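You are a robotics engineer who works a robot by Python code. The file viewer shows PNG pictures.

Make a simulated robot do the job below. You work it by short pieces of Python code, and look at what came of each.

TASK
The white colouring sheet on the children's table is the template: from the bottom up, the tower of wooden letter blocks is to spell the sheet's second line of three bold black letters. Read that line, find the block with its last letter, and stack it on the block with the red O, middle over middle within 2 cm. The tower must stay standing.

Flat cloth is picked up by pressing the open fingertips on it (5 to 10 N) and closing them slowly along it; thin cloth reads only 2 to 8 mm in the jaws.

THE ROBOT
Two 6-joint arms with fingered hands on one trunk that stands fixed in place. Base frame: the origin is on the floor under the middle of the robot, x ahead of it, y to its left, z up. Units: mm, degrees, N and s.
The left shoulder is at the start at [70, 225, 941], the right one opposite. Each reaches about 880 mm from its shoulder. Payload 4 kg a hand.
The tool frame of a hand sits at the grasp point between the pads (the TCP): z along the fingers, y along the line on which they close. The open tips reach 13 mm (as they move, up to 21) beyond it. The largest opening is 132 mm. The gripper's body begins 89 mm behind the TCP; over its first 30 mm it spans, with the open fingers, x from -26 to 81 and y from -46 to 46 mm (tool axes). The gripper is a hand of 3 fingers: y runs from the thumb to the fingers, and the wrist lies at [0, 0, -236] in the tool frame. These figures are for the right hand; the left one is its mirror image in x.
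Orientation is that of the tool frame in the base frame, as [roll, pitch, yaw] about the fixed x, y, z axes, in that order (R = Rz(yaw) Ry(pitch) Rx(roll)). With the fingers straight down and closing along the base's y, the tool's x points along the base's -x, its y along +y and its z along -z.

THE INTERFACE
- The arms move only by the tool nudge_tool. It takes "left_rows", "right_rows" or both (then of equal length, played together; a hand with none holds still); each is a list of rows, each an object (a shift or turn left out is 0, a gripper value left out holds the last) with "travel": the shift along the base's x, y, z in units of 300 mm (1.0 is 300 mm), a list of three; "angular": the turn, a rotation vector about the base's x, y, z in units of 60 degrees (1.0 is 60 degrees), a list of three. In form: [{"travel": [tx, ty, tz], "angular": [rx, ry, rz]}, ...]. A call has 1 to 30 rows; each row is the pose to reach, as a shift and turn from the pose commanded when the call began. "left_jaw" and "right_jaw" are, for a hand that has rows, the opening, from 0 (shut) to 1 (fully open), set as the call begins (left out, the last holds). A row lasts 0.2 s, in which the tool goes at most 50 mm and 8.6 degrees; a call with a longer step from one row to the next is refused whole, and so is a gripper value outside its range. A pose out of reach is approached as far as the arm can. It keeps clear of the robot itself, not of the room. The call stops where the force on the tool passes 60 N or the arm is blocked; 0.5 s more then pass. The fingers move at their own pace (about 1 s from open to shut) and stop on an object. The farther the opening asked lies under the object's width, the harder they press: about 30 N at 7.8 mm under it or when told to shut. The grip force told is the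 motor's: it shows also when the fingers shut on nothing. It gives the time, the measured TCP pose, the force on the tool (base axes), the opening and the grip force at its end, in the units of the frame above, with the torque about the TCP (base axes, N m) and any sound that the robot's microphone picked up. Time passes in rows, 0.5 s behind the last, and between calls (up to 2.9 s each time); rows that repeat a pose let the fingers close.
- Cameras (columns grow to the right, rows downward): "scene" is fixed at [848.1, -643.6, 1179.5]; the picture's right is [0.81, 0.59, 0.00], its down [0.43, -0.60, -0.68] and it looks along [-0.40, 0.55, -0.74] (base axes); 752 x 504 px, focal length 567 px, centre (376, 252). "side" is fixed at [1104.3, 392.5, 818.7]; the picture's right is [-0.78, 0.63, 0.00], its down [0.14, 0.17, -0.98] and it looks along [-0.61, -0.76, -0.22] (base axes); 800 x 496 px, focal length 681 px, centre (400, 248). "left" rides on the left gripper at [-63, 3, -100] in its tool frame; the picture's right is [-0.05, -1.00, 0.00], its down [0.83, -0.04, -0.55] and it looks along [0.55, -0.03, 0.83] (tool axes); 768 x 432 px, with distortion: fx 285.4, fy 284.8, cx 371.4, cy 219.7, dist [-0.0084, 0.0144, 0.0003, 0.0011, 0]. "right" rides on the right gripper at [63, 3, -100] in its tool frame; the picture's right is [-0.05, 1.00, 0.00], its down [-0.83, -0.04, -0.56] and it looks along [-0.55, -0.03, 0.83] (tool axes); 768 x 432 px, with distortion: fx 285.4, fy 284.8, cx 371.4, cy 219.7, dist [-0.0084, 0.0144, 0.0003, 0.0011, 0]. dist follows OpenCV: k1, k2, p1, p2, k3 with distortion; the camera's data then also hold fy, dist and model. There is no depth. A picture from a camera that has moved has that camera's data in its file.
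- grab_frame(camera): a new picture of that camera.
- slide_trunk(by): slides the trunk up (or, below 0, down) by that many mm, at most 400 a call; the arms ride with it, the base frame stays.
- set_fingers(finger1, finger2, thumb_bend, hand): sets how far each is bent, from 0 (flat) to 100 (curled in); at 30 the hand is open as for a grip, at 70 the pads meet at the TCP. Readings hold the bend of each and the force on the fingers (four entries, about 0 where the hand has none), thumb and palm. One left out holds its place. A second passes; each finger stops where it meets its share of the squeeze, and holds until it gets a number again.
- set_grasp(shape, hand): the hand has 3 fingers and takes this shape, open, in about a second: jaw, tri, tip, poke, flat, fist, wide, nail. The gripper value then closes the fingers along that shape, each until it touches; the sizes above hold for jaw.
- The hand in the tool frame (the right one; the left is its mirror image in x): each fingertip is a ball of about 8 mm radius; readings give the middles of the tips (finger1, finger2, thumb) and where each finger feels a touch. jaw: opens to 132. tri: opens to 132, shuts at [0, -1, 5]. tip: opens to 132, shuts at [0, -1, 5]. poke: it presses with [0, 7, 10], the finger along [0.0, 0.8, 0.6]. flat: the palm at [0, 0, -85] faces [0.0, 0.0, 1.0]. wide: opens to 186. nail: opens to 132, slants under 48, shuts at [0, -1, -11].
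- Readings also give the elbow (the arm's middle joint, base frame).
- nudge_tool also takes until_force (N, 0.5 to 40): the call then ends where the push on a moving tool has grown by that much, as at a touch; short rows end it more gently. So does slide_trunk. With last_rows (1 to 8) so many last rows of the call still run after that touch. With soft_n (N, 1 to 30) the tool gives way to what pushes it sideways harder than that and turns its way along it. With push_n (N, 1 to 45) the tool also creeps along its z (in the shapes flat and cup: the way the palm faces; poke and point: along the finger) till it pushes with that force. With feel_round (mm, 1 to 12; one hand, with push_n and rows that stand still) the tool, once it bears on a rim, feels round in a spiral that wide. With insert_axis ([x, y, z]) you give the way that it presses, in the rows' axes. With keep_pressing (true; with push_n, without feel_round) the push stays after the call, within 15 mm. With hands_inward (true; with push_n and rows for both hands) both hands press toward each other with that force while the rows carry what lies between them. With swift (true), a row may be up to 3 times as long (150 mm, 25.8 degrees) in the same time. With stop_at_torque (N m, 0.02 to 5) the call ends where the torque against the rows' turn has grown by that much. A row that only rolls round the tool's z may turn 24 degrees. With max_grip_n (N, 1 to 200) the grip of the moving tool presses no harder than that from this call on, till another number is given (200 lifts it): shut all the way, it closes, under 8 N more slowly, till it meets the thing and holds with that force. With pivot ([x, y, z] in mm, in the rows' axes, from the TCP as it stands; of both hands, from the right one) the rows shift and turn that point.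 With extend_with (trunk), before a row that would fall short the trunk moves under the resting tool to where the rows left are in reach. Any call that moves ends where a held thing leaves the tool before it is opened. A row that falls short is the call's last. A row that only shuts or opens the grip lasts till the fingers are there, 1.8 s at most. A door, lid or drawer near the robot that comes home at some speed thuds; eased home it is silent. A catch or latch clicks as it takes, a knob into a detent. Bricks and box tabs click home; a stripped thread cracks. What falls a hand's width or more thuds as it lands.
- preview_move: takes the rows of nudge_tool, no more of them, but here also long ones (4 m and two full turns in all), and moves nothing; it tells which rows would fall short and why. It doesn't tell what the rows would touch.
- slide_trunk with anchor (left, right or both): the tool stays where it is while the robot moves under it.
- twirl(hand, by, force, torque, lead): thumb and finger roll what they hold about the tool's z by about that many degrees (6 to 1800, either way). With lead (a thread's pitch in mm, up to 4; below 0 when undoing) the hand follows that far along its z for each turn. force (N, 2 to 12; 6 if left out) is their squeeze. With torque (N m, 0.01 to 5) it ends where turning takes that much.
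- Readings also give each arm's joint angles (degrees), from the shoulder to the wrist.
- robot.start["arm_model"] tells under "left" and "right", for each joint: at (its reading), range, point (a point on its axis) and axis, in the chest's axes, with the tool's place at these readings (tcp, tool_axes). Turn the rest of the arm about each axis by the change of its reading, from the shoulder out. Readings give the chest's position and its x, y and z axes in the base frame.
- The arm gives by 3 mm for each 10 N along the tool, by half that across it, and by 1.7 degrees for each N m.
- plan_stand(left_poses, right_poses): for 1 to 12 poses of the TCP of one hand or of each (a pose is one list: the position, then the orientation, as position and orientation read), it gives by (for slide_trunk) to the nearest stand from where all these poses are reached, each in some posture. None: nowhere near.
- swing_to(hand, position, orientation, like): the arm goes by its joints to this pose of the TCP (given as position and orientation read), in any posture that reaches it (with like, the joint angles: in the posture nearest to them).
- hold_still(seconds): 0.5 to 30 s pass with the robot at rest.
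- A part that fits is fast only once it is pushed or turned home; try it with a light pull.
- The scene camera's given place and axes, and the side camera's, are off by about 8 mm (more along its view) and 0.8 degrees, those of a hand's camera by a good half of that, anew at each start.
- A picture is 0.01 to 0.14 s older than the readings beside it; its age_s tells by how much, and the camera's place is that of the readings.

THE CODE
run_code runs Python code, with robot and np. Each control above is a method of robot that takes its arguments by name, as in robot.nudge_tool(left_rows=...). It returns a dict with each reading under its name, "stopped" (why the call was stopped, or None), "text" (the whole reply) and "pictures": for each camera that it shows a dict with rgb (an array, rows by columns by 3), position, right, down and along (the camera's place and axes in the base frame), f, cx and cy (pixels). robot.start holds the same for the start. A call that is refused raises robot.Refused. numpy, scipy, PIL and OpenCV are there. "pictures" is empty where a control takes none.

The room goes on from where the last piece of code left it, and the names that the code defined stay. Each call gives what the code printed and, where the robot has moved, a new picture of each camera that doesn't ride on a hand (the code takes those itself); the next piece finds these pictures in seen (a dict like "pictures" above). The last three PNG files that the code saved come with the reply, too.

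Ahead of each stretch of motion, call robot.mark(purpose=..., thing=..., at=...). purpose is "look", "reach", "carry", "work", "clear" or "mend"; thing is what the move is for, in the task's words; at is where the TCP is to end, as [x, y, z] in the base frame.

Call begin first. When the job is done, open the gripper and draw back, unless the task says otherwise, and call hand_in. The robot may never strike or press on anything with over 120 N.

Request:
begin()

```text
The code runs in /workdir/runs/start0.
time_s: 0.0
left_position: [628.8, 70.8, 793.1]
left_orientation: [179.9, 0.0, -179.7]
left_force: [0.2, 0.4, 0.2]
left_torque: [0.0, 0.06, 0.01]
left_opening: 132.1
left_grip_force: 0.2
left_shape: jaw
left_bend: [30.0, 30.0, 30.0]
left_finger forces: [0.1, 0.0, 0.1, 0.0, 0.0, 0.1]
left_fingertips: [[-12.4, 74.2, 5.1], [12.1, 73.7, 4.7], [-0.5, -74.8, 3.8]]
left_joint angles: [135.0, -19.0, 0.0, 66.4, 14.1, -66.6, 98.5]
left_elbow: [305.6, 120.9, 1134.1]
right_position: [394.9, -379.4, 714.0]
right_orientation: [-179.7, -1.8, -179.8]
right_force: [0.3, 0.3, -0.6]
right_torque: [0.02, 0.04, -0.03]
right_opening: 131.8
right_grip_force: 0.1
right_shape: jaw
right_bend: [30.0, 30.0, 30.0]
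right_finger forces: [0.0, 0.0, 0.0, 0.1, 0.0, 0.0]
right_fingertips: [[12.3, 74.5, 5.1], [-11.8, 73.4, 5.0], [0.5, -74.9, 4.2]]
right_joint angles: [171.9, 68.2, 0.0, 124.9, -76.4, -71.7, -56.1]
right_elbow: [116.4, -523.0, 1054.6]
trunk travel left (down, up): [-474.0, 366.0]
chest position: [18.7, 0.2, 940.1]
chest axes: [[0.9998, 0.0001, -0.0191], [-0.0001, 1.0, 0.0], [0.0191, 0.0, 0.9998]]
at 0 s; pictures: scene, side
```

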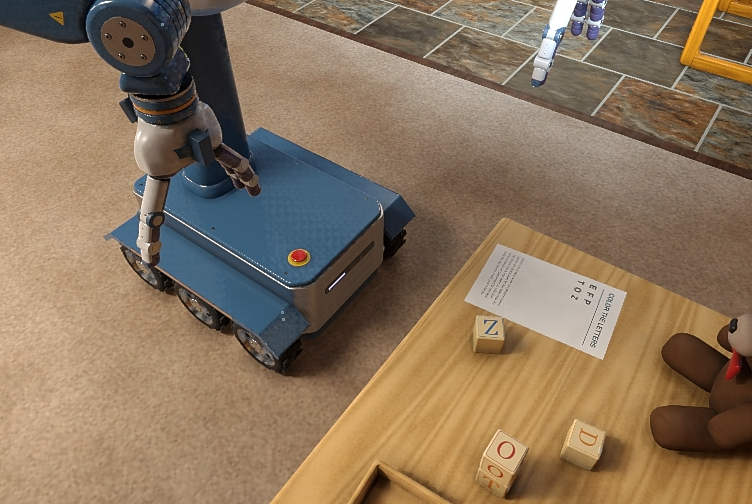

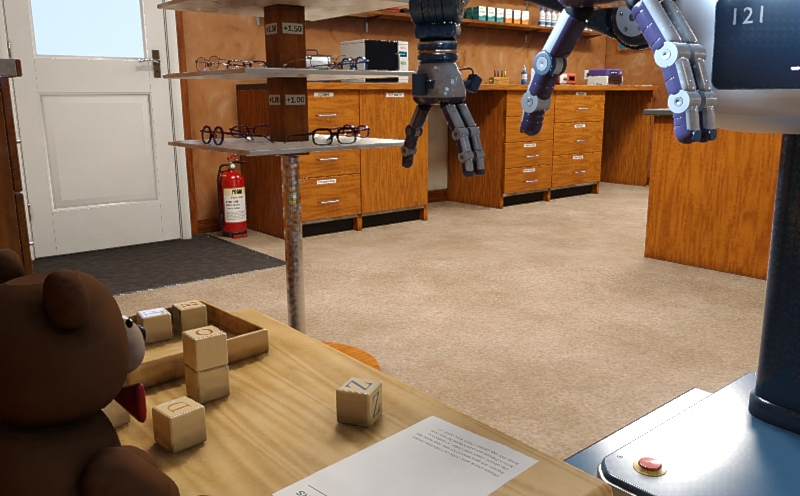

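```python
from PIL import Image
import cv2
P=robot.start['pictures']
for k,v in P.items(): print(k,{a:b for a,b in v.items() if a!='rgb'})
print(robot.start.keys())
def crop(img,box,s,name):
    im=Image.fromarray(img).crop(box); im=im.resize((im.width*s,im.height*s),Image.LANCZOS); im.save(name)
crop(P['scene']['rgb'],(440,230,660,504),4,'a.png')
crop(P['side']['rgb'],(80,280,420,496),4,'b.png')
L=robot.grab_frame(camera='left'); R=robot.grab_frame(camera='right')
print(L.keys())
l=L['pictures']['left']; r=R['pictures']['right']
print({a:b for a,b in l.items() if a!='rgb'});print({a:b for a,b in r.items() if a!='rgb'})
Image.fromarray(np.vstack([l['rgb'],r['rgb']])).save('c.png')
```

```text
scene {'position': array([ 848.1, -643.6, 1179.5]), 'right': array([0.8078, 0.5895, 0.    ]), 'down': array([ 0.4346, -0.5955, -0.6756]), 'along': array([-0.3983,  0.5458, -0.7372]), 'f': 567.3, 'cx': 376.0, 'cy': 252.0, 'age_s': 0.077}
right {'position': array([ 335.5, -374.9,  816.9]), 'right': array([ 0.0469,  0.9989, -0.0057]), 'down': array([ 0.8468, -0.0367,  0.5306]), 'along': array([ 0.5298, -0.0298, -0.8476]), 'f': 285.4, 'cx': 371.4, 'cy': 219.7, 'fy': 284.8, 'dist': array([-0.0084,  0.0144,  0.0003,  0.0011,  0.    ]), 'model': 'radial', 'age_s': 0.026}
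left {'position': array([692.8,  73.4, 892.3]), 'right': array([ 0.0589, -0.9982, -0.0027]), 'down': array([-0.8311, -0.0505,  0.5538]), 'along': array([-0.553 , -0.0303, -0.8327]), 'f': 285.4, 'cx': 371.4, 'cy': 219.7, 'fy': 284.8, 'dist': array([-0.0084,  0.0144,  0.0003,  0.0011,  0.    ]), 'model': 'radial', 'age_s': 0.049}
side {'position': array([1104.3,  392.5,  818.7]), 'right': array([-0.7773,  0.6291,  0.    ]), 'down': array([ 0.1388,  0.1715, -0.9754]), 'along': array([-0.6136, -0.7582, -0.2206]), 'f': 681.4, 'cx': 400.0, 'cy': 248.0, 'age_s': 0.108}
dict_keys(['stopped', 'text', 'time_s', 'left_position', 'left_orientation', 'left_force', 'left_torque', 'left_opening', 'left_grip_force', 'left_shape', 'left_bend', 'left_finger forces', 'left_fingertips', 'left_joint angles', 'left_elbow', 'right_position', 'right_orientation', 'right_force', 'right_torque', 'right_opening', 'right_grip_force', 'right_shape', 'right_bend', 'right_finger forces', 'right_fingertips', 'right_joint angles', 'right_elbow', 'trunk travel left (down, up)', 'chest position', 'chest axes', 'pictures', 'arm_model'])
dict_keys(['stopped', 'text', 'taken', 'pictures'])
{'position': array([692.8,  73.4, 892.3]), 'right': array([ 0.0589, -0.9982, -0.0027]), 'down': array([-0.8311, -0.0505,  0.5538]), 'along': array([-0.553 , -0.0303, -0.8327]), 'f': 285.4, 'cx': 371.4, 'cy': 219.7, 'fy': 284.8, 'dist': array([-0.0084,  0.0144,  0.0003,  0.0011,  0.    ]), 'model': 'radial', 'age_s': 0.049}
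{'position': array([ 335.5, -374.9,  816.9]), 'right': array([ 0.0469,  0.9989, -0.0057]), 'down': array([ 0.8468, -0.0367,  0.5306]), 'along': array([ 0.5298, -0.0298, -0.8476]), 'f': 285.4, 'cx': 371.4, 'cy': 219.7, 'fy': 284.8, 'dist': array([-0.0084,  0.0144,  0.0003,  0.0011,  0.    ]), 'model': 'radial', 'age_s': 0.026}
at 0 s; pictures: a.png, b.png, c.png
```

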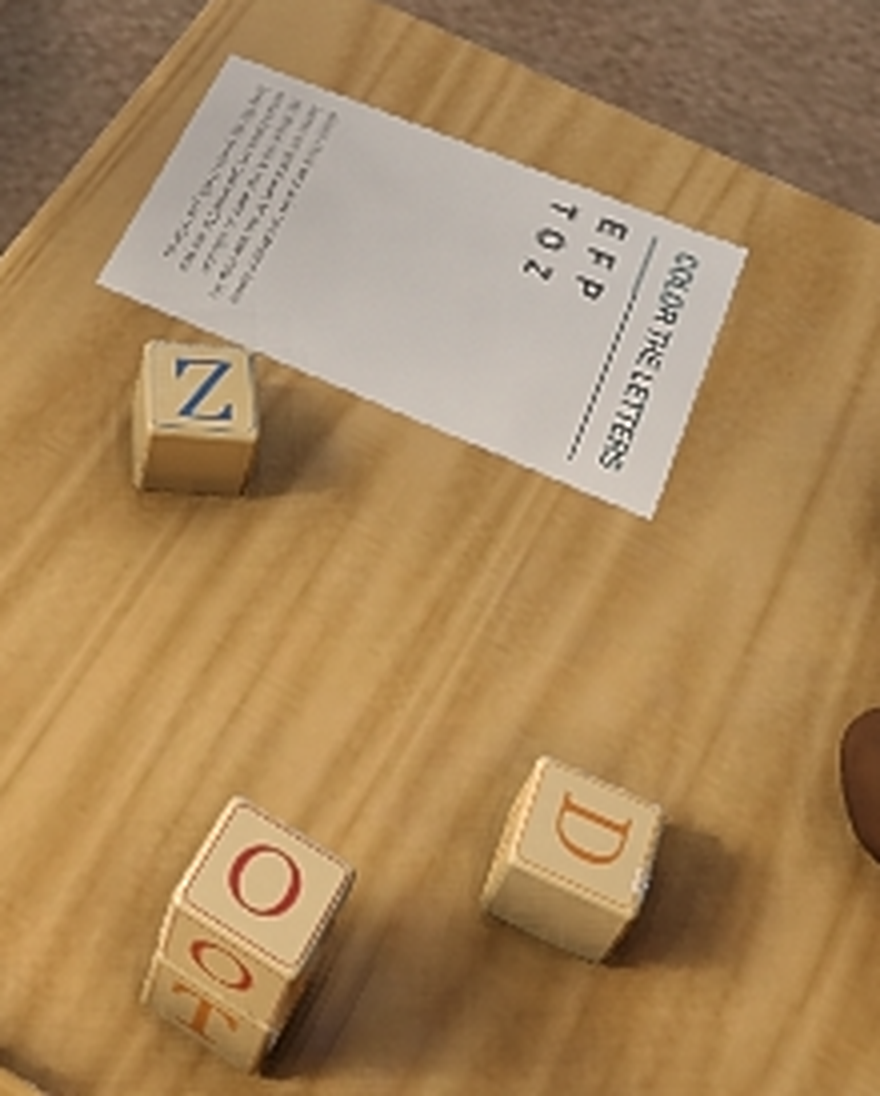

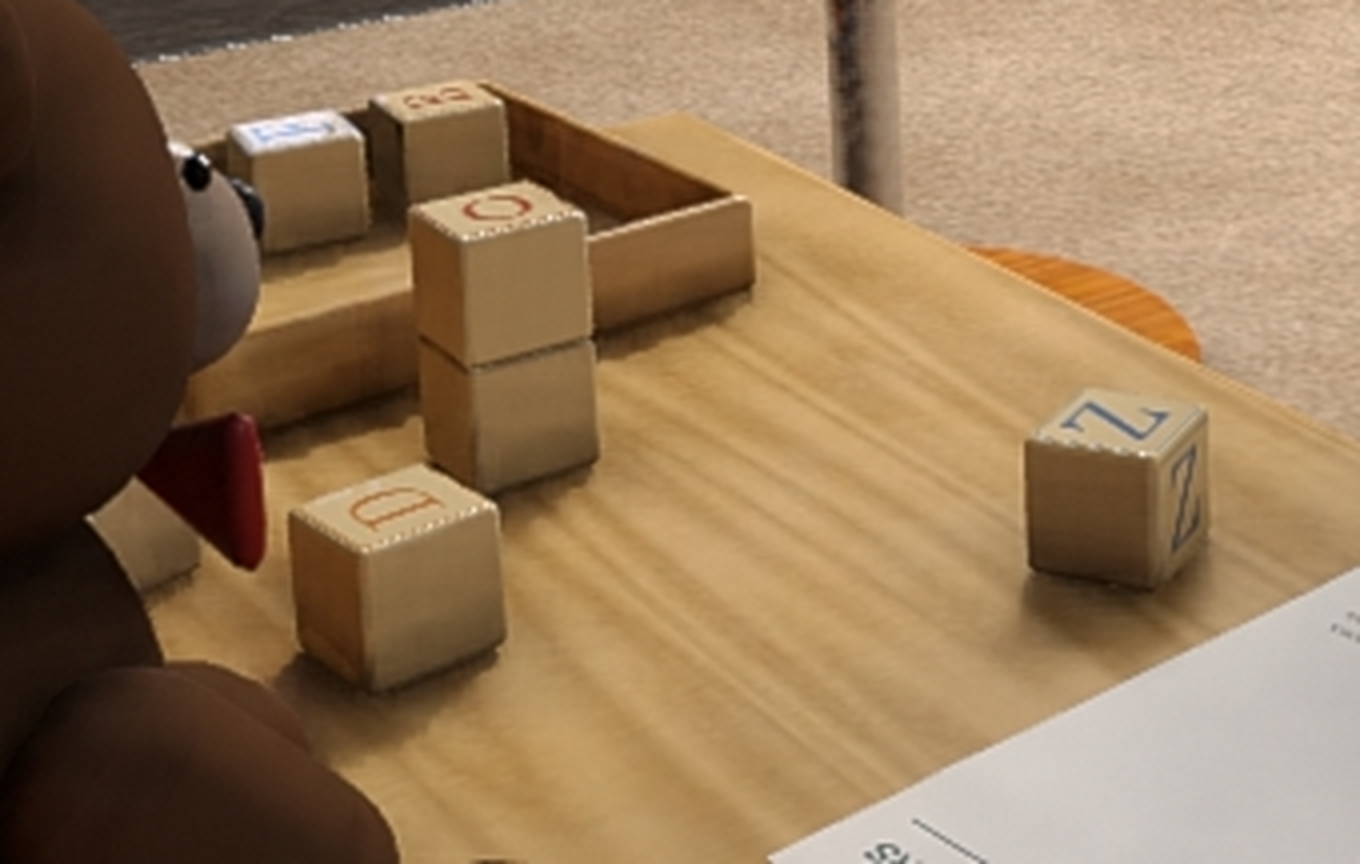

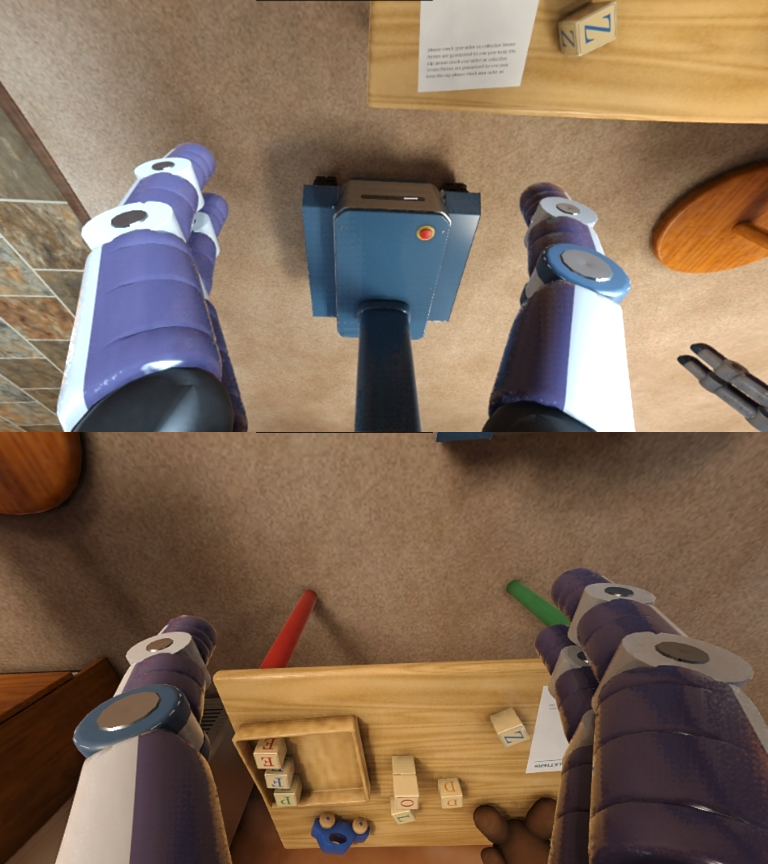

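```python
def gridcrop(img,box,s,name=None,step=10):
    from PIL import ImageDraw
    im=Image.fromarray(img).crop(box); im=im.resize((im.width*s,im.height*s),Image.BICUBIC)
    d=ImageDraw.Draw(im)
    for x in range((box[0]//step+1)*step,box[2],step):
        X=(x-box[0]+.5)*s; d.line([(X,0),(X,8)],fill=(0,255,255)); d.text((X+2,8),str(x),fill=(0,255,255))
    for y in range((box[1]//step+1)*step,box[3],step):
        Y=(y-box[1]+.5)*s; d.line([(0,Y),(8,Y)],fill=(0,255,255)); d.text((10,Y-5),str(y),fill=(0,255,255))
    if name: im.save(name)
    return im
def tile(ims,cols,name):
    w=max(i.width for i in ims);h=max(i.height for i in ims)
    T=Image.new('RGB',(w*cols,h*((len(ims)+cols-1)//cols)))
    for n,i in enumerate(ims): T.paste(i,((n%cols)*w,(n//cols)*h))
    T.save(name)
tile([gridcrop(P['scene']['rgb'],(460,305,520,365),10),gridcrop(P['side']['rgb'],(330,370,390,430),10),gridcrop(l['rgb'],(555,0,625,60),10),gridcrop(r['rgb'],(480,265,540,325),10)],2,'a.png')
tile([gridcrop(P['scene']['rgb'],(465,420,540,504),8),gridcrop(P['side']['rgb'],(170,320,245,410),8),gridcrop(r['rgb'],(370,315,445,400),8)],3,'b.png')
crop(r['rgb'],(200,220,600,432),4,'c.png')
```

```text
at 0 s; pictures: a.png, b.png, c.png
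```

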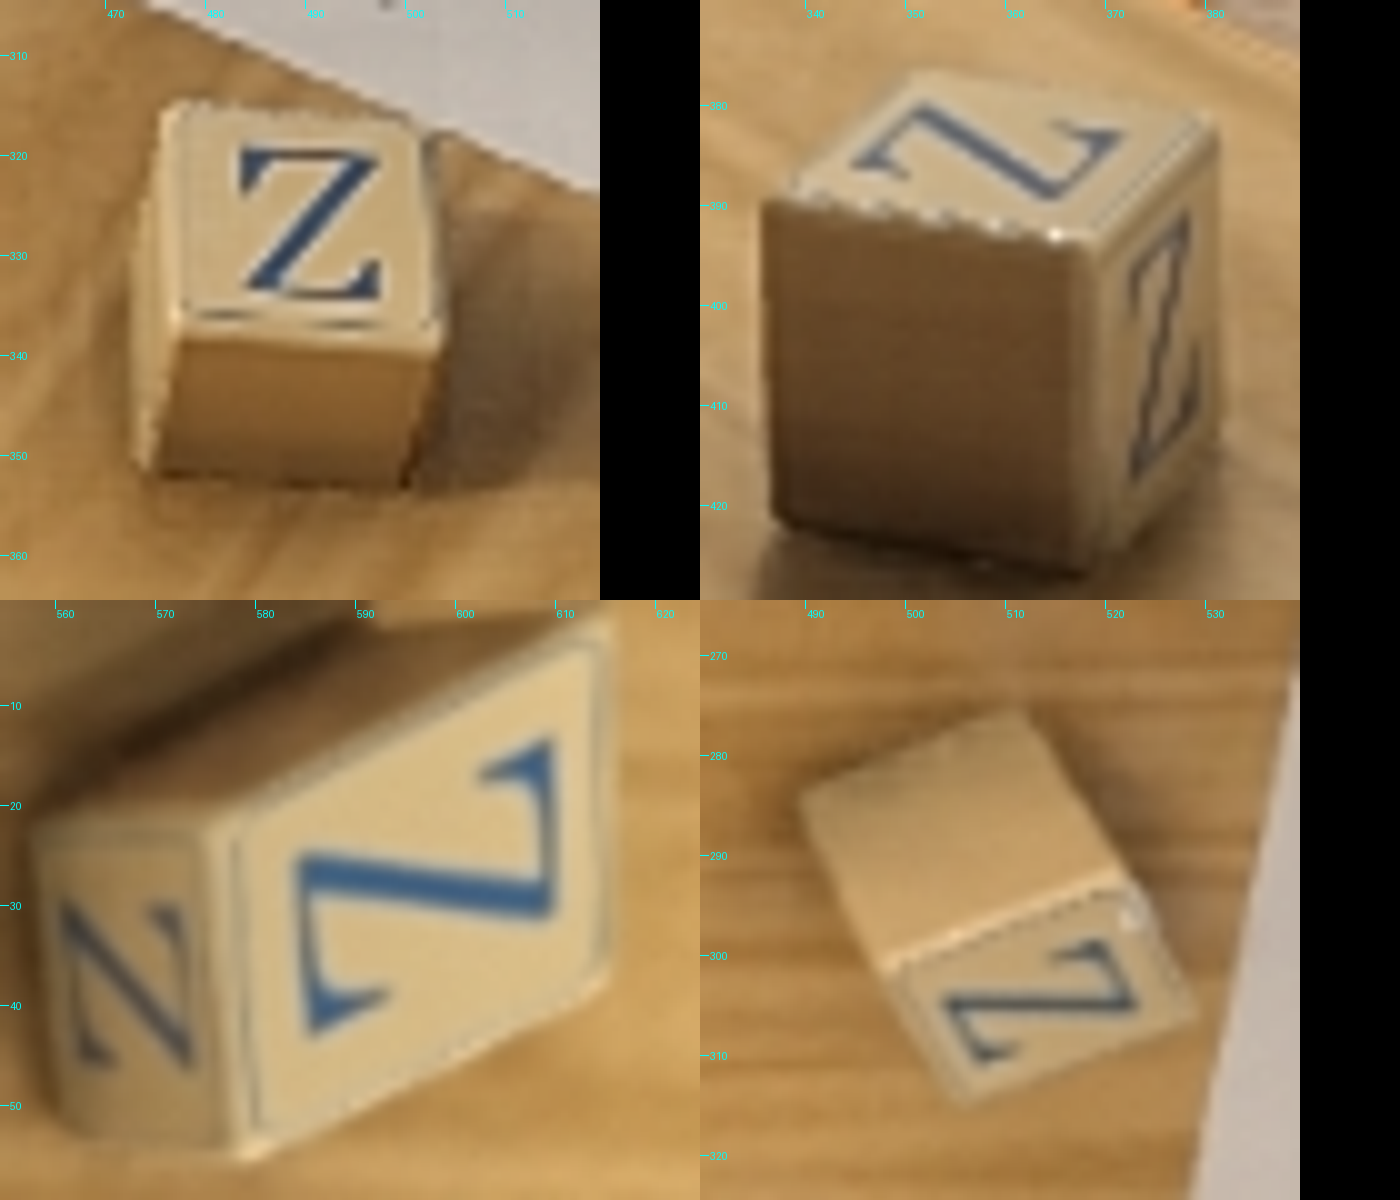

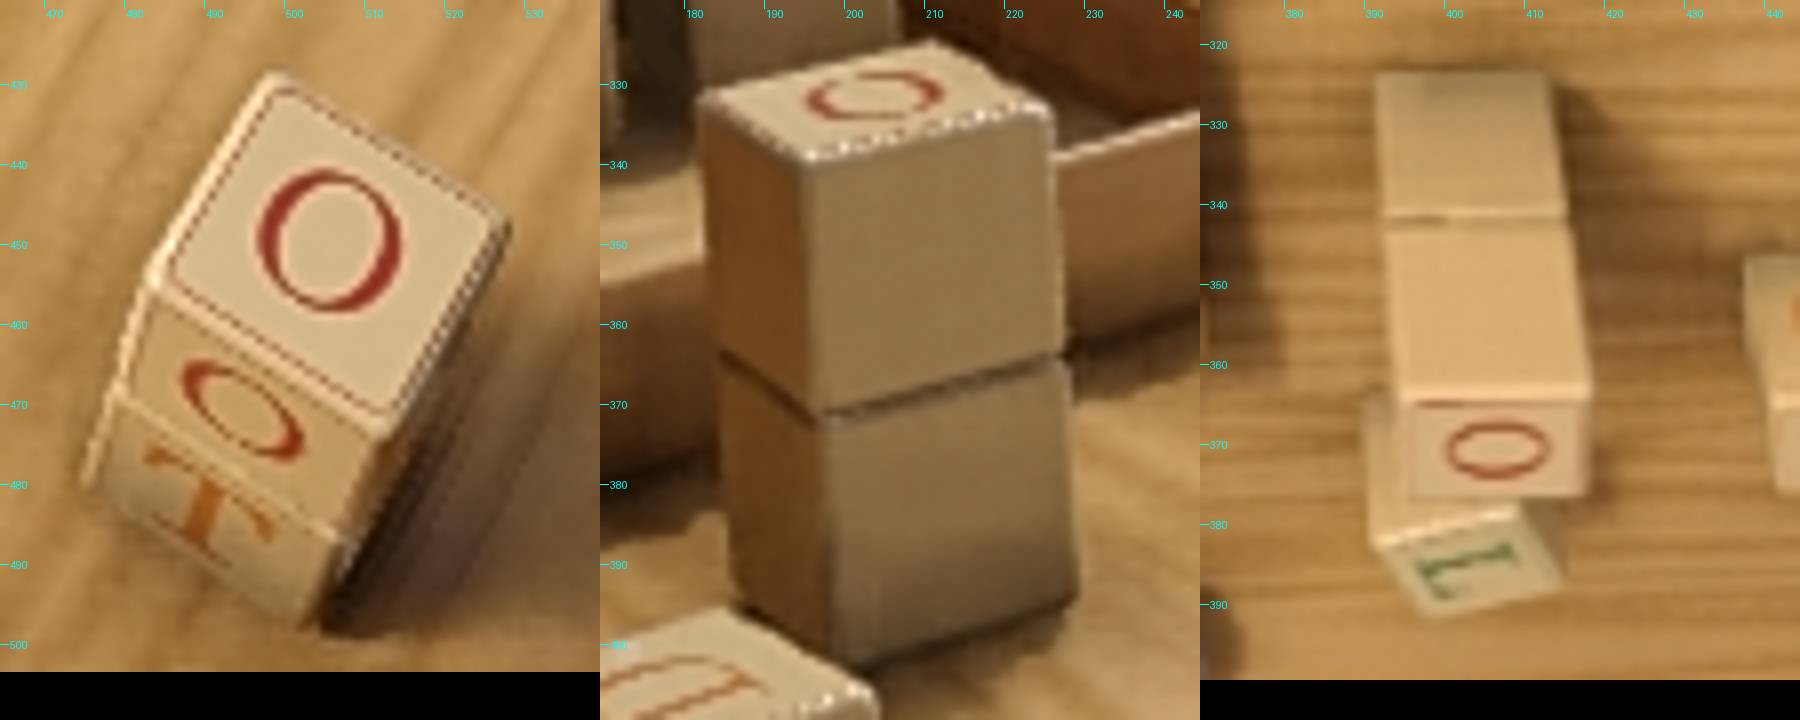

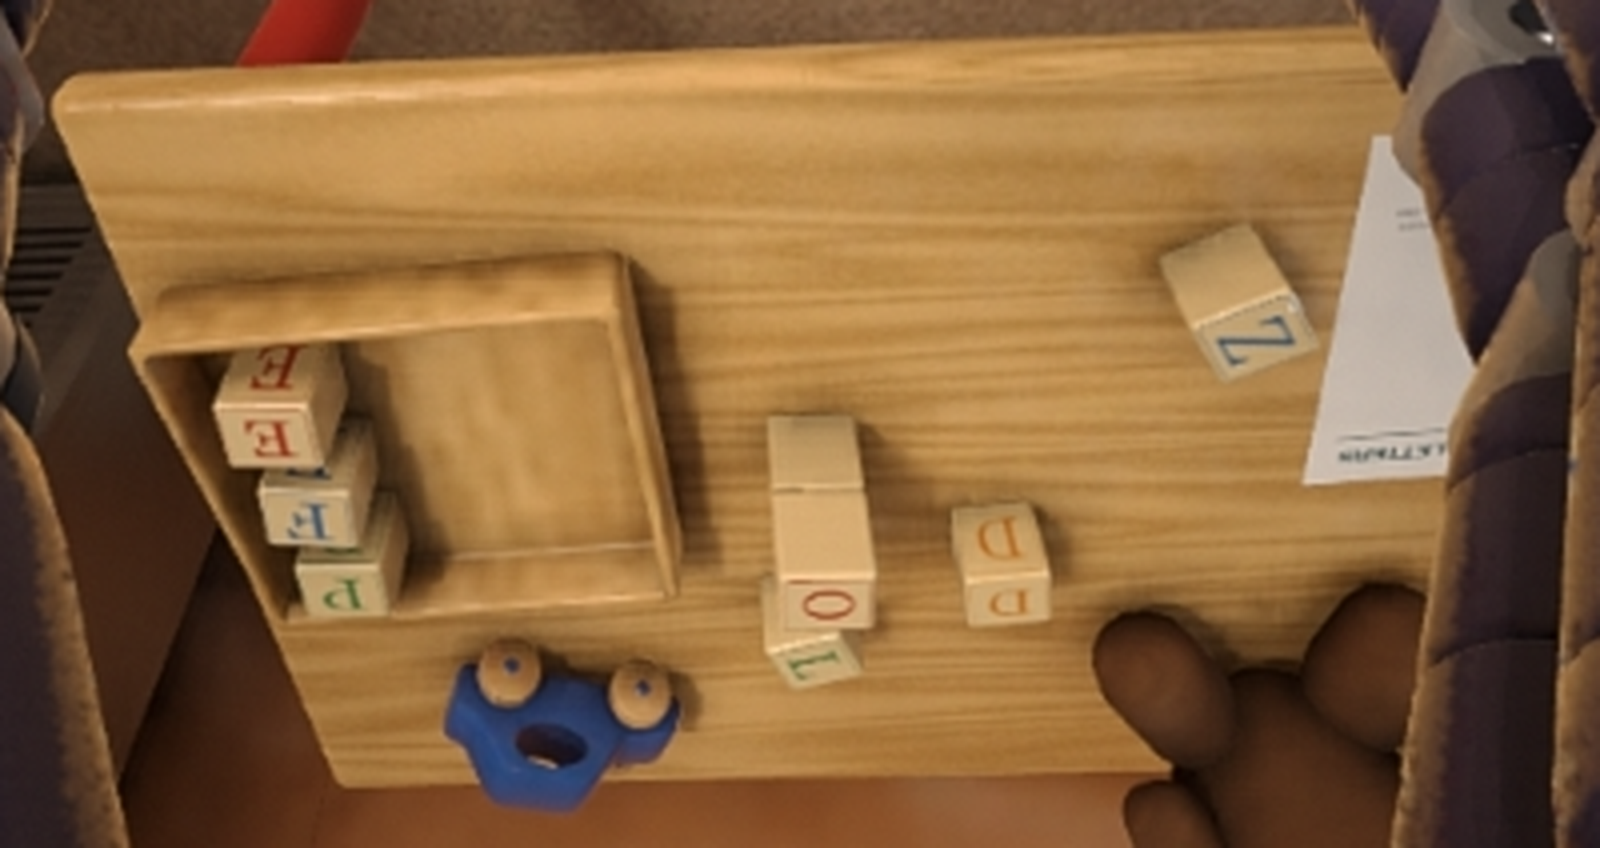

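```python
from scipy.optimize import least_squares
from scipy.spatial.transform import Rotation as Rot
cams={'scene':P['scene'],'side':P['side'],'left':l,'right':r}
def proj(c,X,d=None,base=None):
    M=np.array([c['right'],c['down'],c['along']]); p=np.array(c['position'],float)
    X=np.atleast_2d(X)
    q=(X-p)@M.T
    if d is not None:
        q=Rot.from_rotvec(np.radians(d[3:])).apply(q-d[:3])
    x=q[:,0]/q[:,2];y=q[:,1]/q[:,2]
    if 'dist' in c:
        k1,k2,p1,p2,k3=c['dist'];r2=x*x+y*y;g=1+k1*r2+k2*r2*r2
        x,y=x*g+2*p1*x*y+p2*(r2+2*x*x),y*g+p1*(r2+2*y*y)+2*p2*x*y
    return np.c_[c['f']*x+c['cx'],c.get('fy',c['f'])*y+c['cy']]
def corner(cx,cy,yaw,s,z,sx,sy):
    a=np.radians(yaw);u=np.array([np.cos(a),np.sin(a)]);v=np.array([-u[1],u[0]])
    q=np.array([cx,cy])+u*sx*s/2+v*sy*s/2
    return np.array([q[0],q[1],z])
S={'A':(-1,1),'B':(1,1),'C':(1,-1),'D':(-1,-1)}
obs=[('scene','Z','A',1,476,314.5),('scene','Z','B',1,502.5,316.3),('scene','Z','C',1,504,339.5),('scene','Z','D',1,477,337.8),('scene','Z','D',0,474.3,352.3),('scene','Z','C',0,500.7,353.7),
('side','Z','C',1,335.5,389),('side','Z','B',1,369,393.5),('side','Z','A',1,381.5,381),('side','Z','D',1,351,376),('side','Z','C',0,336.7,422.3),('side','Z','B',0,369,427.7),('side','Z','A',0,381.7,414),
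('left','Z','B',1,576,21.5),('left','Z','A',1,578.8,56),('left','Z','D',1,615.7,38),('left','Z','C',1,615.7,-1),('left','Z','B',0,557.5,21.7),('left','Z','A',0,560.3,53),
('right','Z','D',1,498,301.3),('right','Z','A',1,522,292.3),('right','Z','B',1,529.5,306.5),('right','Z','C',1,505.3,315.7),('right','Z','D',0,489.3,283.8),('right','Z','A',0,511.7,274.8),
('scene','O','A',2,498.5,428),('scene','O','B',2,528.9,447.3),('scene','O','C',2,512.6,474.3),('scene','O','D',2,482.4,453.9),('scene','O','D',0,474.5,480.4),('scene','O','C',0,503.3,498.9),
('side','O','B',2,195.8,339.5),('side','O','A',2,226.4,333),('side','O','D',2,211.4,324.3),('side','O','C',2,181.8,331.1),('side','O','B',0,198.9,404.5),('side','O','A',0,229.5,395.1),
('right','O','D',2,393.9,363),('right','O','A',2,418.5,363),('right','O','B',2,418.3,376.6),('right','O','C',2,395.1,376.9),('right','O','D',0,391.4,323.5),('right','O','A',0,413.3,323.3)]
names=['scene','side','left','right']
def res(x):
    out=[]
    for c,b,k,lv,u,v in obs:
        o=x[0:3] if b=='Z' else x[3:6]
        X=corner(*o,x[6],x[7]+lv*x[6],*S[k])
        i=names.index(c.split('#')[0])
        out+=list((proj(cams[c],X,x[8+6*i:14+6*i])[0]-(u,v))/0.7)
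    for i,n in enumerate(names):
        sp,sa=(5,.5) if i<2 else (2.7,.28)
        out+=list(x[8+6*i:11+6*i]/sp)+list(x[11+6*i:14+6*i]/sa)
    return np.array(out)
x0=np.r_[620,-170,30,780,-340,0,45,480,np.zeros(24)]
f=least_squares(res,x0); sd=np.sqrt(np.diag(np.linalg.inv(f.jac.T@f.jac)))
np.set_printoptions(precision=2,suppress=True,linewidth=150)
print(f.x[:8],sd[:8]);print(f.x[8:].reshape(4,6));print(np.abs(f.fun).max(),np.sqrt((f.fun**2).mean()))
print(robot.start['arm_model'])
```

```text
[ 697.46 -176.39   30.44  802.31 -344.24    0.38   38.58  469.74] [2.24 2.29 0.45 2.34 2.42 0.6  0.24 3.23]
[[-0.84  0.95  0.4   0.07  0.51 -0.44]
 [ 1.07  3.92 -2.97 -0.48 -0.15  0.01]
 [-1.39  6.13  0.08  0.49  0.07 -0.22]
 [-1.64  3.08  4.46 -0.06  0.12 -0.28]]
2.271357930815853 0.7850382671213352
{'left': {'at': [134.96, -18.98, 0.0, 66.37, 14.07, -66.56, 98.54], 'range': [[-66.0, 170.0], [-23.0, 147.0], [0.0, 0.0], [2.0, 144.0], [-164.0, 164.0], [-115.0, 115.0], [-172.0, 172.0]], 'point': [[52.0, 155.0, 1.4], [52.0, 225.0, 1.4], [115.5, 193.6, 67.3], [285.3, 120.1, 200.2], [388.4, 98.0, 190.4], [587.6, 69.8, 112.1], [589.7, 69.9, 57.1]], 'axis': [[0.0, -1.0, 0.0], [-0.72, 0.0, 0.6939], [0.0, 0.0, 0.0], [0.2257, 0.9456, 0.2341], [-0.9227, 0.1304, 0.3628], [-0.1429, -0.9897, -0.0078], [-0.0385, -0.0024, 0.9993]], 'slides': [False, False, False, False, False, False, False], 'tcp': [596.7, 70.4, -124.1], 'tool_axes': [[-0.9992, -0.0055, -0.0385], [-0.0056, 1.0, 0.0021], [0.0385, 0.0024, -0.9993]]}, 'right': {'at': [171.94, 68.2, 0.0, 124.87, -76.4, -71.69, -56.08], 'range': [[-66.0, 170.0], [-23.0, 147.0], [0.0, 0.0], [2.0, 144.0], [-164.0, 164.0], [-115.0, 115.0], [-172.0, 172.0]], 'point': [[52.0, -155.0, 1.4], [52.0, -225.0, 1.4], [56.4, -314.8, 37.1], [96.3, -524.4, 116.7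], [194.6, -493.4, 92.2], [364.8, -378.8, 25.2], [365.3, -379.1, -29.8]], 'axis': [[0.0, -1.0, 0.0], [0.9926, 0.0, -0.1213], [0.0, 0.0, 0.0], [0.1126, 0.3714, 0.9216], [0.7886, 0.5308, -0.3103], [0.5611, -0.8277, 0.01], [0.0089, -0.006, -0.9999]], 'slides': [False, False, False, False, False, False, False], 'tcp': [366.9, -380.2, -211.2], 'tool_axes': [[-1.0, -0.0038, -0.0089], [-0.0037, 1.0, -0.006], [0.0089, -0.006, -0.9999]]}}
at 0 s; pictures: none, as the robot has not moved
```

```python
R0=np.diag([-1.,1,-1])
def ori(head,tilt): return Rot.from_euler('z',head,degrees=True)*Rot.from_euler('y',-tilt,degrees=True)*Rot.from_matrix(R0)
def pose(d): return np.array(d['right_position'],float),Rot.from_euler('xyz',d['right_orientation'],degrees=True)
def row(p0,r0,p,rr): return {'travel':[float(a) for a in (np.array(p)-p0)/300],'angular':[float(a) for a in np.degrees((rr*r0.inv()).as_rotvec())/60]}
p0,r0=pose(robot.start)
for t in (30,35,40,45):
    W=[((650,-205,570),ori(30,t)),((692,-179,498),ori(30,t)),((692,-179,610),ori(25,t)),((796,-344,615),ori(0,t)),((796,-344,575),ori(0,t))]
    print(t,robot.preview_move(right_rows=[row(p0,r0,*w) for w in W])['text'])
    print(robot.plan_stand(right_poses=[list(map(float,w[0]))+list(map(float,w[1].as_euler('xyz',degrees=True))) for w in W])['text'])
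```

```text
30 right hand would fall short: row 1, 2, 3 (row 1: joint 6 at its end (1 is at the shoulder); short by 73.0 mm and 10.0 degrees; another posture of the arm reaches the last pose; with extend_with the robot looks for a place from which the rows are in reach)
right fingertips at the last pose, as now bent (base frame): [[787.0, -271.0, 566.0], [807.0, -271.0, 578.0], [797.0, -420.0, 572.0]]
by: None
35 right hand would fall short: row 1, 2, 3, 4 (row 1: joint 6 at its end (1 is at the shoulder); short by 110.0 mm and 15.0 degrees; another posture of the arm reaches the last pose; with extend_with the robot looks for a place from which the rows are in reach)
right fingertips at the last pose, as now bent (base frame): [[788.0, -271.0, 565.0], [807.0, -271.0, 579.0], [797.0, -420.0, 573.0]]
by: -200.0
40 right hand would fall short: row 1, 2, 3, 4 (row 1: the arm can't take that pose from this posture; short by 140.0 mm and 22.0 degrees; another posture of the arm reaches the last pose; with extend_with the robot looks for a place from which the rows are in reach)
right fingertips at the last pose, as now bent (base frame): [[789.0, -271.0, 565.0], [807.0, -271.0, 580.0], [797.0, -420.0, 573.0]]
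by: -100.0
45 every row is in reach
right fingertips at the last pose, as now bent (base frame): [[790.0, -271.0, 564.0], [806.0, -271.0, 581.0], [798.0, -420.0, 573.0]]
by: -100.0
at 0 s; pictures: scene, side
```

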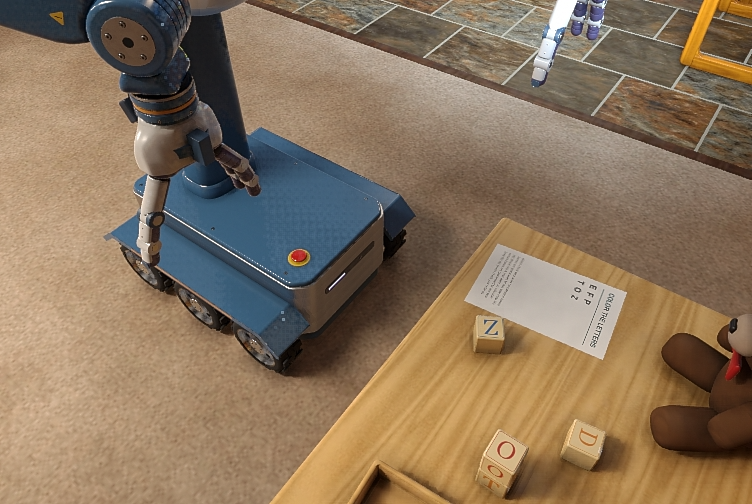

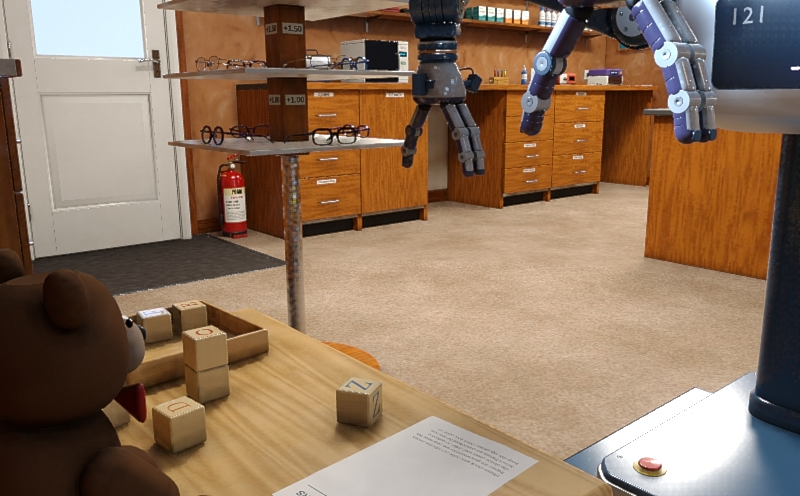

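```python
AM=robot.start['arm_model']['right']
Cp=np.array(robot.start['chest position']);Ca=np.array(robot.start['chest axes']).T
idx=[0,1,3,4,5,6]
def fk(q,dz=0):
    Rm=np.eye(3);t=np.zeros(3);pts=[]
    for j,i in enumerate(idx):
        a=np.array(AM['axis'][i]);a=a/np.linalg.norm(a);p=np.array(AM['point'][i])
        pts.append(Ca@(Rm@p+t)+Cp+[0,0,dz])
        Rj=Rot.from_rotvec(a*np.radians(q[j]-AM['at'][i])).as_matrix()
        t=t+Rm@(p-Rj@p);Rm=Rm@Rj
    return Ca@(Rm@np.array(AM['tcp'])+t)+Cp+[0,0,dz],Rot.from_matrix(Ca@Rm@np.array(AM['tool_axes']).T),pts
q0=np.array([AM['at'][i] for i in idx])
print(fk(q0)[0],fk(q0)[1].as_euler('xyz',degrees=True))
def ik(p,rr,q,dz):
    def e(q):
        a,b,_=fk(q,dz);return np.r_[a-p,np.degrees((b*rr.inv()).as_rotvec())*4]
    s=least_squares(e,q,method='lm');return s.x,np.abs(s.fun).max()
def interp(pa,ra,pb,rb,s): return np.array(pa)+(np.array(pb)-np.array(pa))*s, Rot.from_rotvec((rb*ra.inv()).as_rotvec()*s)*ra
for dz,t in ((0,45),(-100,40),(-150,38),(-200,35),(-200,38),(-200,40)):
    print('---',dz,t)
    W=[(p0+[0,0,dz],r0),((650,-205,570),ori(30,t)),((692,-179,498),ori(30,t)),((692,-179,610),ori(25,t)),((796,-344,615),ori(0,t)),((796,-344,575),ori(0,t))]
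    q=q0.copy()
    for a,b in zip(W[:-1],W[1:]):
        m=999
        for s in np.linspace(.1,1,10):
            q,e=ik(*interp(*a,*b,s),q,dz);m=min(m,abs(q[4]))
        print(q,round(e,1),round(m,1),fk(q,dz)[2][2])
```

```text
[ 381.53 -379.96  721.93] [-179.66   -0.59 -179.78]
--- 0 45
[111.52  10.97  93.03 -55.05  29.69 -72.34] 0.0 2.5 [ 376.27 -286.09 1028.75]
[ 96.     4.87  72.48 -57.94  27.98 -61.89] 0.0 28.0 [ 393.44 -252.07  944.27]
[115.06   4.01  89.15 -52.23  23.69 -62.51] 0.0 23.7 [ 374.86 -247.25 1049.6 ]
[ 102.78   13.19   56.43 -106.12    7.27    5.05] 0.0 7.3 [ 383.59 -298.26  980.72]
[ 96.07  12.6   50.6  -98.18   7.95  -1.59] 0.0 7.3 [ 386.89 -295.02  943.96]
--- -100 40
[ 128.4    10.79   99.35  100.33  -18.26 -226.04] 0.0 6.7 [ 337.66 -285.06 1013.76]
[ 113.36    4.49   83.8   103.49  -20.25 -222.84] 0.0 18.7 [ 377.78 -249.94  940.44]
[ 129.96    3.13   92.38   85.69  -15.63 -198.42] 0.0 15.6 [ 336.83 -242.3  1024.31]
[ 115.35   13.45   58.69   11.35  -17.36 -113.86] 0.0 11.4 [ 367.04 -299.72  947.68]
[ 110.4    13.22   56.74   17.47  -14.79 -119.39] 0.0 14.8 [ 375.46 -298.48  921.81]
--- -150 38
[ 135.62   10.29   99.96   73.94  -16.24 -198.22] 0.0 11.5 [ 314.1  -282.29  996.33]
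[ 120.84    4.18   86.53   85.19  -18.18 -203.78] 0.0 16.5 [ 362.28 -248.19  929.61]
[ 136.02    2.64   91.49   56.49  -17.56 -168.06] 0.0 16.9 [ 316.02 -239.54 1001.48]
[ 119.76   13.21   56.59    4.36  -25.45 -107.  ] 0.0 16.5 [ 358.19 -298.39  920.32]
[ 115.66   13.18   56.3     7.51  -21.84 -109.84] 0.0 21.8 [ 366.76 -298.21  899.46]
--- -200 35
[ 141.78    9.     98.08   43.02  -19.75 -165.25] 0.0 18.5 [ 291.37 -275.15  972.2 ]
[ 127.45    3.42   86.68   57.91  -19.3  -175.24] 0.0 19.3 [ 344.53 -243.94  912.45]
[ 140.77    1.83   87.88   33.81  -24.69 -144.  ] 0.0 19.5 [ 297.82 -235.02  971.21]
[ 121.89   12.54   49.95    1.12  -37.01 -103.4 ] 0.0 24.7 [ 353.88 -294.72  881.34]
[ 118.88   12.69   51.61    2.5   -32.44 -104.72] 0.0 32.4 [ 360.72 -295.57  866.19]
--- -200 38
[ 142.07   10.34  100.21   54.51  -17.88 -177.76] 0.0 15.6 [ 289.44 -282.58  972.29]
[ 127.61    4.33   88.84   71.58  -18.59 -189.62] 0.0 17.9 [ 343.78 -249.04  913.  ]
[ 141.42    2.6    90.62   42.59  -21.47 -153.29] 0.0 18.5 [ 295.09 -239.35  973.63]
[ 123.96   13.06   55.19    1.77  -30.89 -104.53] 0.0 21.0 [ 348.07 -297.55  891.14]
[ 120.69   13.2    56.46    3.73  -26.46 -106.42] 0.0 26.5 [ 356.07 -298.32  874.95]
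--- -200 40
[ 142.16   11.25  101.54   63.29  -17.17 -187.28] 0.0 13.8 [ 288.45 -287.63  971.9 ]
[ 127.62    4.94   90.17   80.81  -18.78 -199.36] 0.0 17.3 [ 343.54 -252.48  912.86]
[ 141.75    3.13   92.34   49.93  -19.7  -161.  ] 0.0 18.1 [ 293.65 -242.33  974.8 ]
[ 125.1    13.4    58.27    2.49  -26.98 -105.56] 0.0 18.6 [ 344.66 -299.45  896.36]
[ 121.67   13.53   59.33    5.04  -22.64 -108.03] 0.0 22.6 [ 353.36 -300.14  879.58]
at 0 s; pictures: none, as the robot has not moved
```

```python
def onplane(c,u,v,z):
    x=(u-c['cx'])/c['f'];y=(v-c['cy'])/c.get('fy',c['f'])
    d=c['along']+x*c['right']+y*c['down'];return c['position']+d*(z-c['position'][2])/d[2]
print('table corner',onplane(P['scene'],503,217,470),onplane(l,369,106,470),'edge',onplane(P['scene'],272,502,470))
print('teddy foot',onplane(P['scene'],663,352,500),onplane(P['scene'],652,425,500),'D',onplane(P['scene'],587,437,509),'tray corner',onplane(P['scene'],378,461,505))
for dz,t in ((-200,35),(-220,35),(-240,35),(-240,37),(-260,35)):
    print('---',dz,t)
    W=[(p0+[0,0,dz],r0),((650,-205,570),ori(30,t)),((692,-179,498),ori(30,t)),((692,-179,610),ori(25,t)),((796,-344,615),ori(0,t)),((796,-344,575),ori(0,t))]
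    q=q0.copy();rows=[]
    for a,b in zip(W[:-1],W[1:]):
        m=999
        for s in np.linspace(.1,1,10):
            pp,rr=interp(*a,*b,s)
            q,e=ik(pp-[14,0,-9],rr,q,dz);m=min(m,abs(q[4]))
        for s in np.linspace(.2,1,5):
            pp,rr=interp(*a,*b,s);rows.append(row(p0,r0,pp-[0,0,dz],rr))
        print(q,round(e,1),round(m,1))
    print(robot.preview_move(right_rows=rows)['text'].split('\n')[0])
```

```text
table corner [598.92  85.27 470.  ] [603.95  72.7  470.  ] edge [ 604.82 -523.42  470.  ]
teddy foot [917.12 -57.13 500.  ] [ 939.76 -174.62  500.  ] D [ 878.82 -243.86  509.  ] tray corner [ 687.13 -418.91  505.  ]
--- -200 35
[ 144.73    9.59  101.48   42.25  -19.01 -164.97] 0.0 18.0
[ 130.41    3.65   90.85   60.49  -18.52 -178.21] 0.0 18.5
[ 143.77    1.94   91.43   34.2   -24.18 -144.54] 0.0 18.7
[ 126.1    13.16   56.14   -0.44  -34.93 -102.78] 0.0 24.1
[ 123.06   13.36   57.89    0.88  -30.22 -104.1 ] 0.0 30.2
every row is in reach
--- -220 35
[ 147.03    9.51  101.01   36.85  -20.9  -159.05] 0.0 20.1
[ 132.9     3.67   91.19   54.94  -19.54 -172.35] 0.0 19.5
[ 145.61    1.91   90.5    30.97  -26.48 -140.93] 0.0 19.9
[ 127.34   13.01   54.76   -0.87  -37.52 -102.3 ] 0.0 26.4
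[ 124.67   13.27   57.17    0.14  -32.5  -103.38] 0.0 32.5
every row is in reach
--- -240 35
[ 149.19    9.38  100.32   32.4   -23.04 -154.05] 0.0 22.3
[ 135.29    3.67   91.3    49.77  -20.81 -166.85] 0.0 20.8
[ 147.31    1.88   89.35   28.23  -28.93 -137.81] 0.0 21.3
[ 128.37   12.83   53.02   -1.16  -40.27 -101.91] 0.0 28.9
[ 126.1    13.16   56.14   -0.44  -34.93 -102.78] 0.0 34.9
every row is in reach
--- -240 37
[ 149.53   10.34  101.84   37.58  -21.13 -159.89] 0.0 20.3
[ 135.5     4.33   92.83   57.66  -19.68 -175.24] 0.0 19.7
[ 147.87    2.4    91.27   32.27  -26.46 -142.15] 0.0 20.0
[ 129.83   13.2    56.52   -1.1   -36.23 -102.29] 0.0 26.3
[ 127.34   13.53   59.31   -0.16  -31.01 -103.37] 0.0 31.0
every row is in reach
--- -260 35
[ 151.21    9.22   99.4    28.77  -25.38 -149.83] 0.0 24.7
[ 137.58    3.67   91.19   45.07  -22.32 -161.79] 0.0 22.3
[ 148.85    1.84   87.96   25.91  -31.52 -135.07] 0.0 22.9
[ 129.17   12.63   50.88   -1.34  -43.19 -101.61] 0.0 31.6
[ 127.34   13.01   54.76   -0.87  -37.52 -102.3 ] 0.0 37.5
every row is in reach
at 0 s; pictures: scene, side
```

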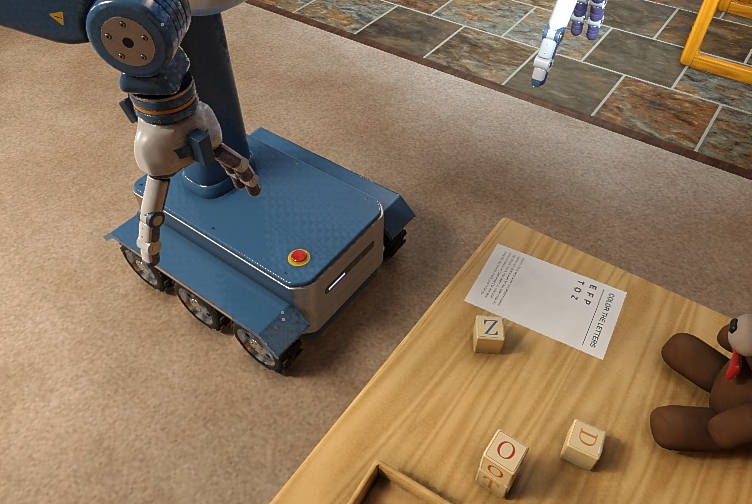

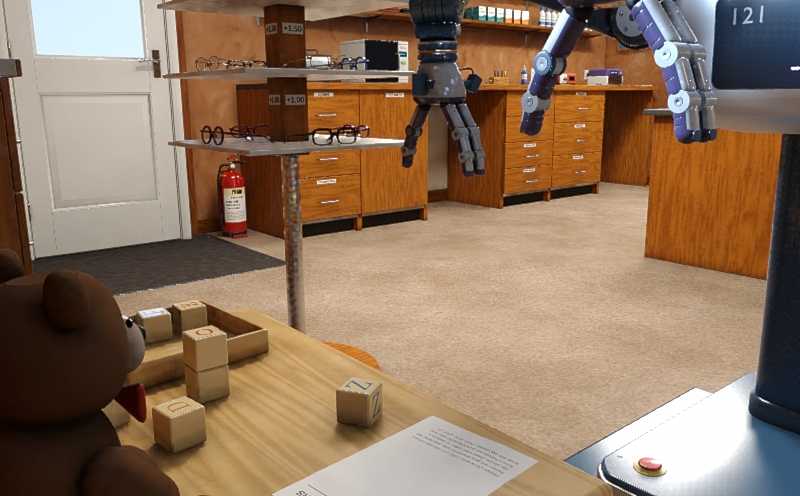

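```python
def brief(d):
    print('stopped',d['stopped'])
    for k in ('time_s','right_position','right_orientation','right_force','right_torque','right_opening','right_grip_force','right_finger forces','right_fingertips','right_joint angles','left_position','chest position'): print(' ',k,d.get(k))
    for ln in d['text'].split('\n'):
        if any(w in ln.lower() for w in ('sound','short','touch','heard')): print('  *',ln)
def ease(n): 
    s=np.arange(1,n+1)/n; return s*s*(3-2*s)
TILT=35
pre=np.array([650,-204,570.]); rg=ori(30.4,TILT)
rows=[row(p0,r0,*interp(p0,r0,pre+[0,0,240],rg,s)) for s in ease(14)]
robot.mark(purpose='reach',thing='block with the letter Z',at=[650,-204,810])
d1=robot.nudge_tool(right_rows=rows,right_jaw=0.55); brief(d1)
r1=robot.grab_frame(camera='right')['pictures']['right']
if d1['stopped'] is None and np.linalg.norm(np.array(d1['right_position'])-pre-[0,0,240])<10:
    robot.mark(purpose='reach',thing='block with the letter Z',at=[650,-204,570])
    d2=robot.slide_trunk(by=-240); brief(d2)
    r2=robot.grab_frame(camera='right')['pictures']['right']
    l2=robot.grab_frame(camera='left')['pictures']['left']
    Image.fromarray(np.vstack([r1['rgb'],r2['rgb'],l2['rgb']])).save('a.png')
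```

```text
stopped None
  time_s 4.0
  right_position [648.1, -204.9, 810.2]
  right_orientation [179.6, 35.3, -149.9]
  right_force [0.5, 0.1, 0.2]
  right_torque [-0.03, 0.02, -0.03]
  right_opening 71.6
  right_grip_force 0.0
  right_finger forces [0.0, 0.0, 0.1, 0.1, 0.1, 0.0]
  right_fingertips [[11.8, 44.4, 4.6], [-11.5, 43.9, 5.2], [-0.6, -45.1, 4.4]]
  right_joint angles [150.3, 10.1, 0.0, 102.0, 35.1, -21.7, -157.6]
  left_position [628.5, 71.1, 792.9]
  chest position [17.8, -1.1, 940.4]
stopped None
  time_s 7.5
  right_position [648.8, -205.5, 572.7]
  right_orientation [179.8, 35.6, -149.9]
  right_force [0.6, -0.2, 0.7]
  right_torque [0.0, 0.0, 0.0]
  right_opening 71.6
  right_grip_force 0.1
  right_finger forces [0.1, 0.0, 0.0, 0.0, 0.0, 0.0]
  right_fingertips [[11.8, 44.4, 4.6], [-11.5, 43.9, 5.2], [-0.6, -45.1, 4.4]]
  right_joint angles [149.6, 9.9, 0.0, 100.9, 35.0, -22.2, -157.3]
  left_position [627.9, 69.9, 554.3]
  chest position [13.1, -0.2, 701.3]
at 8 s; pictures: scene, side, a.png
```

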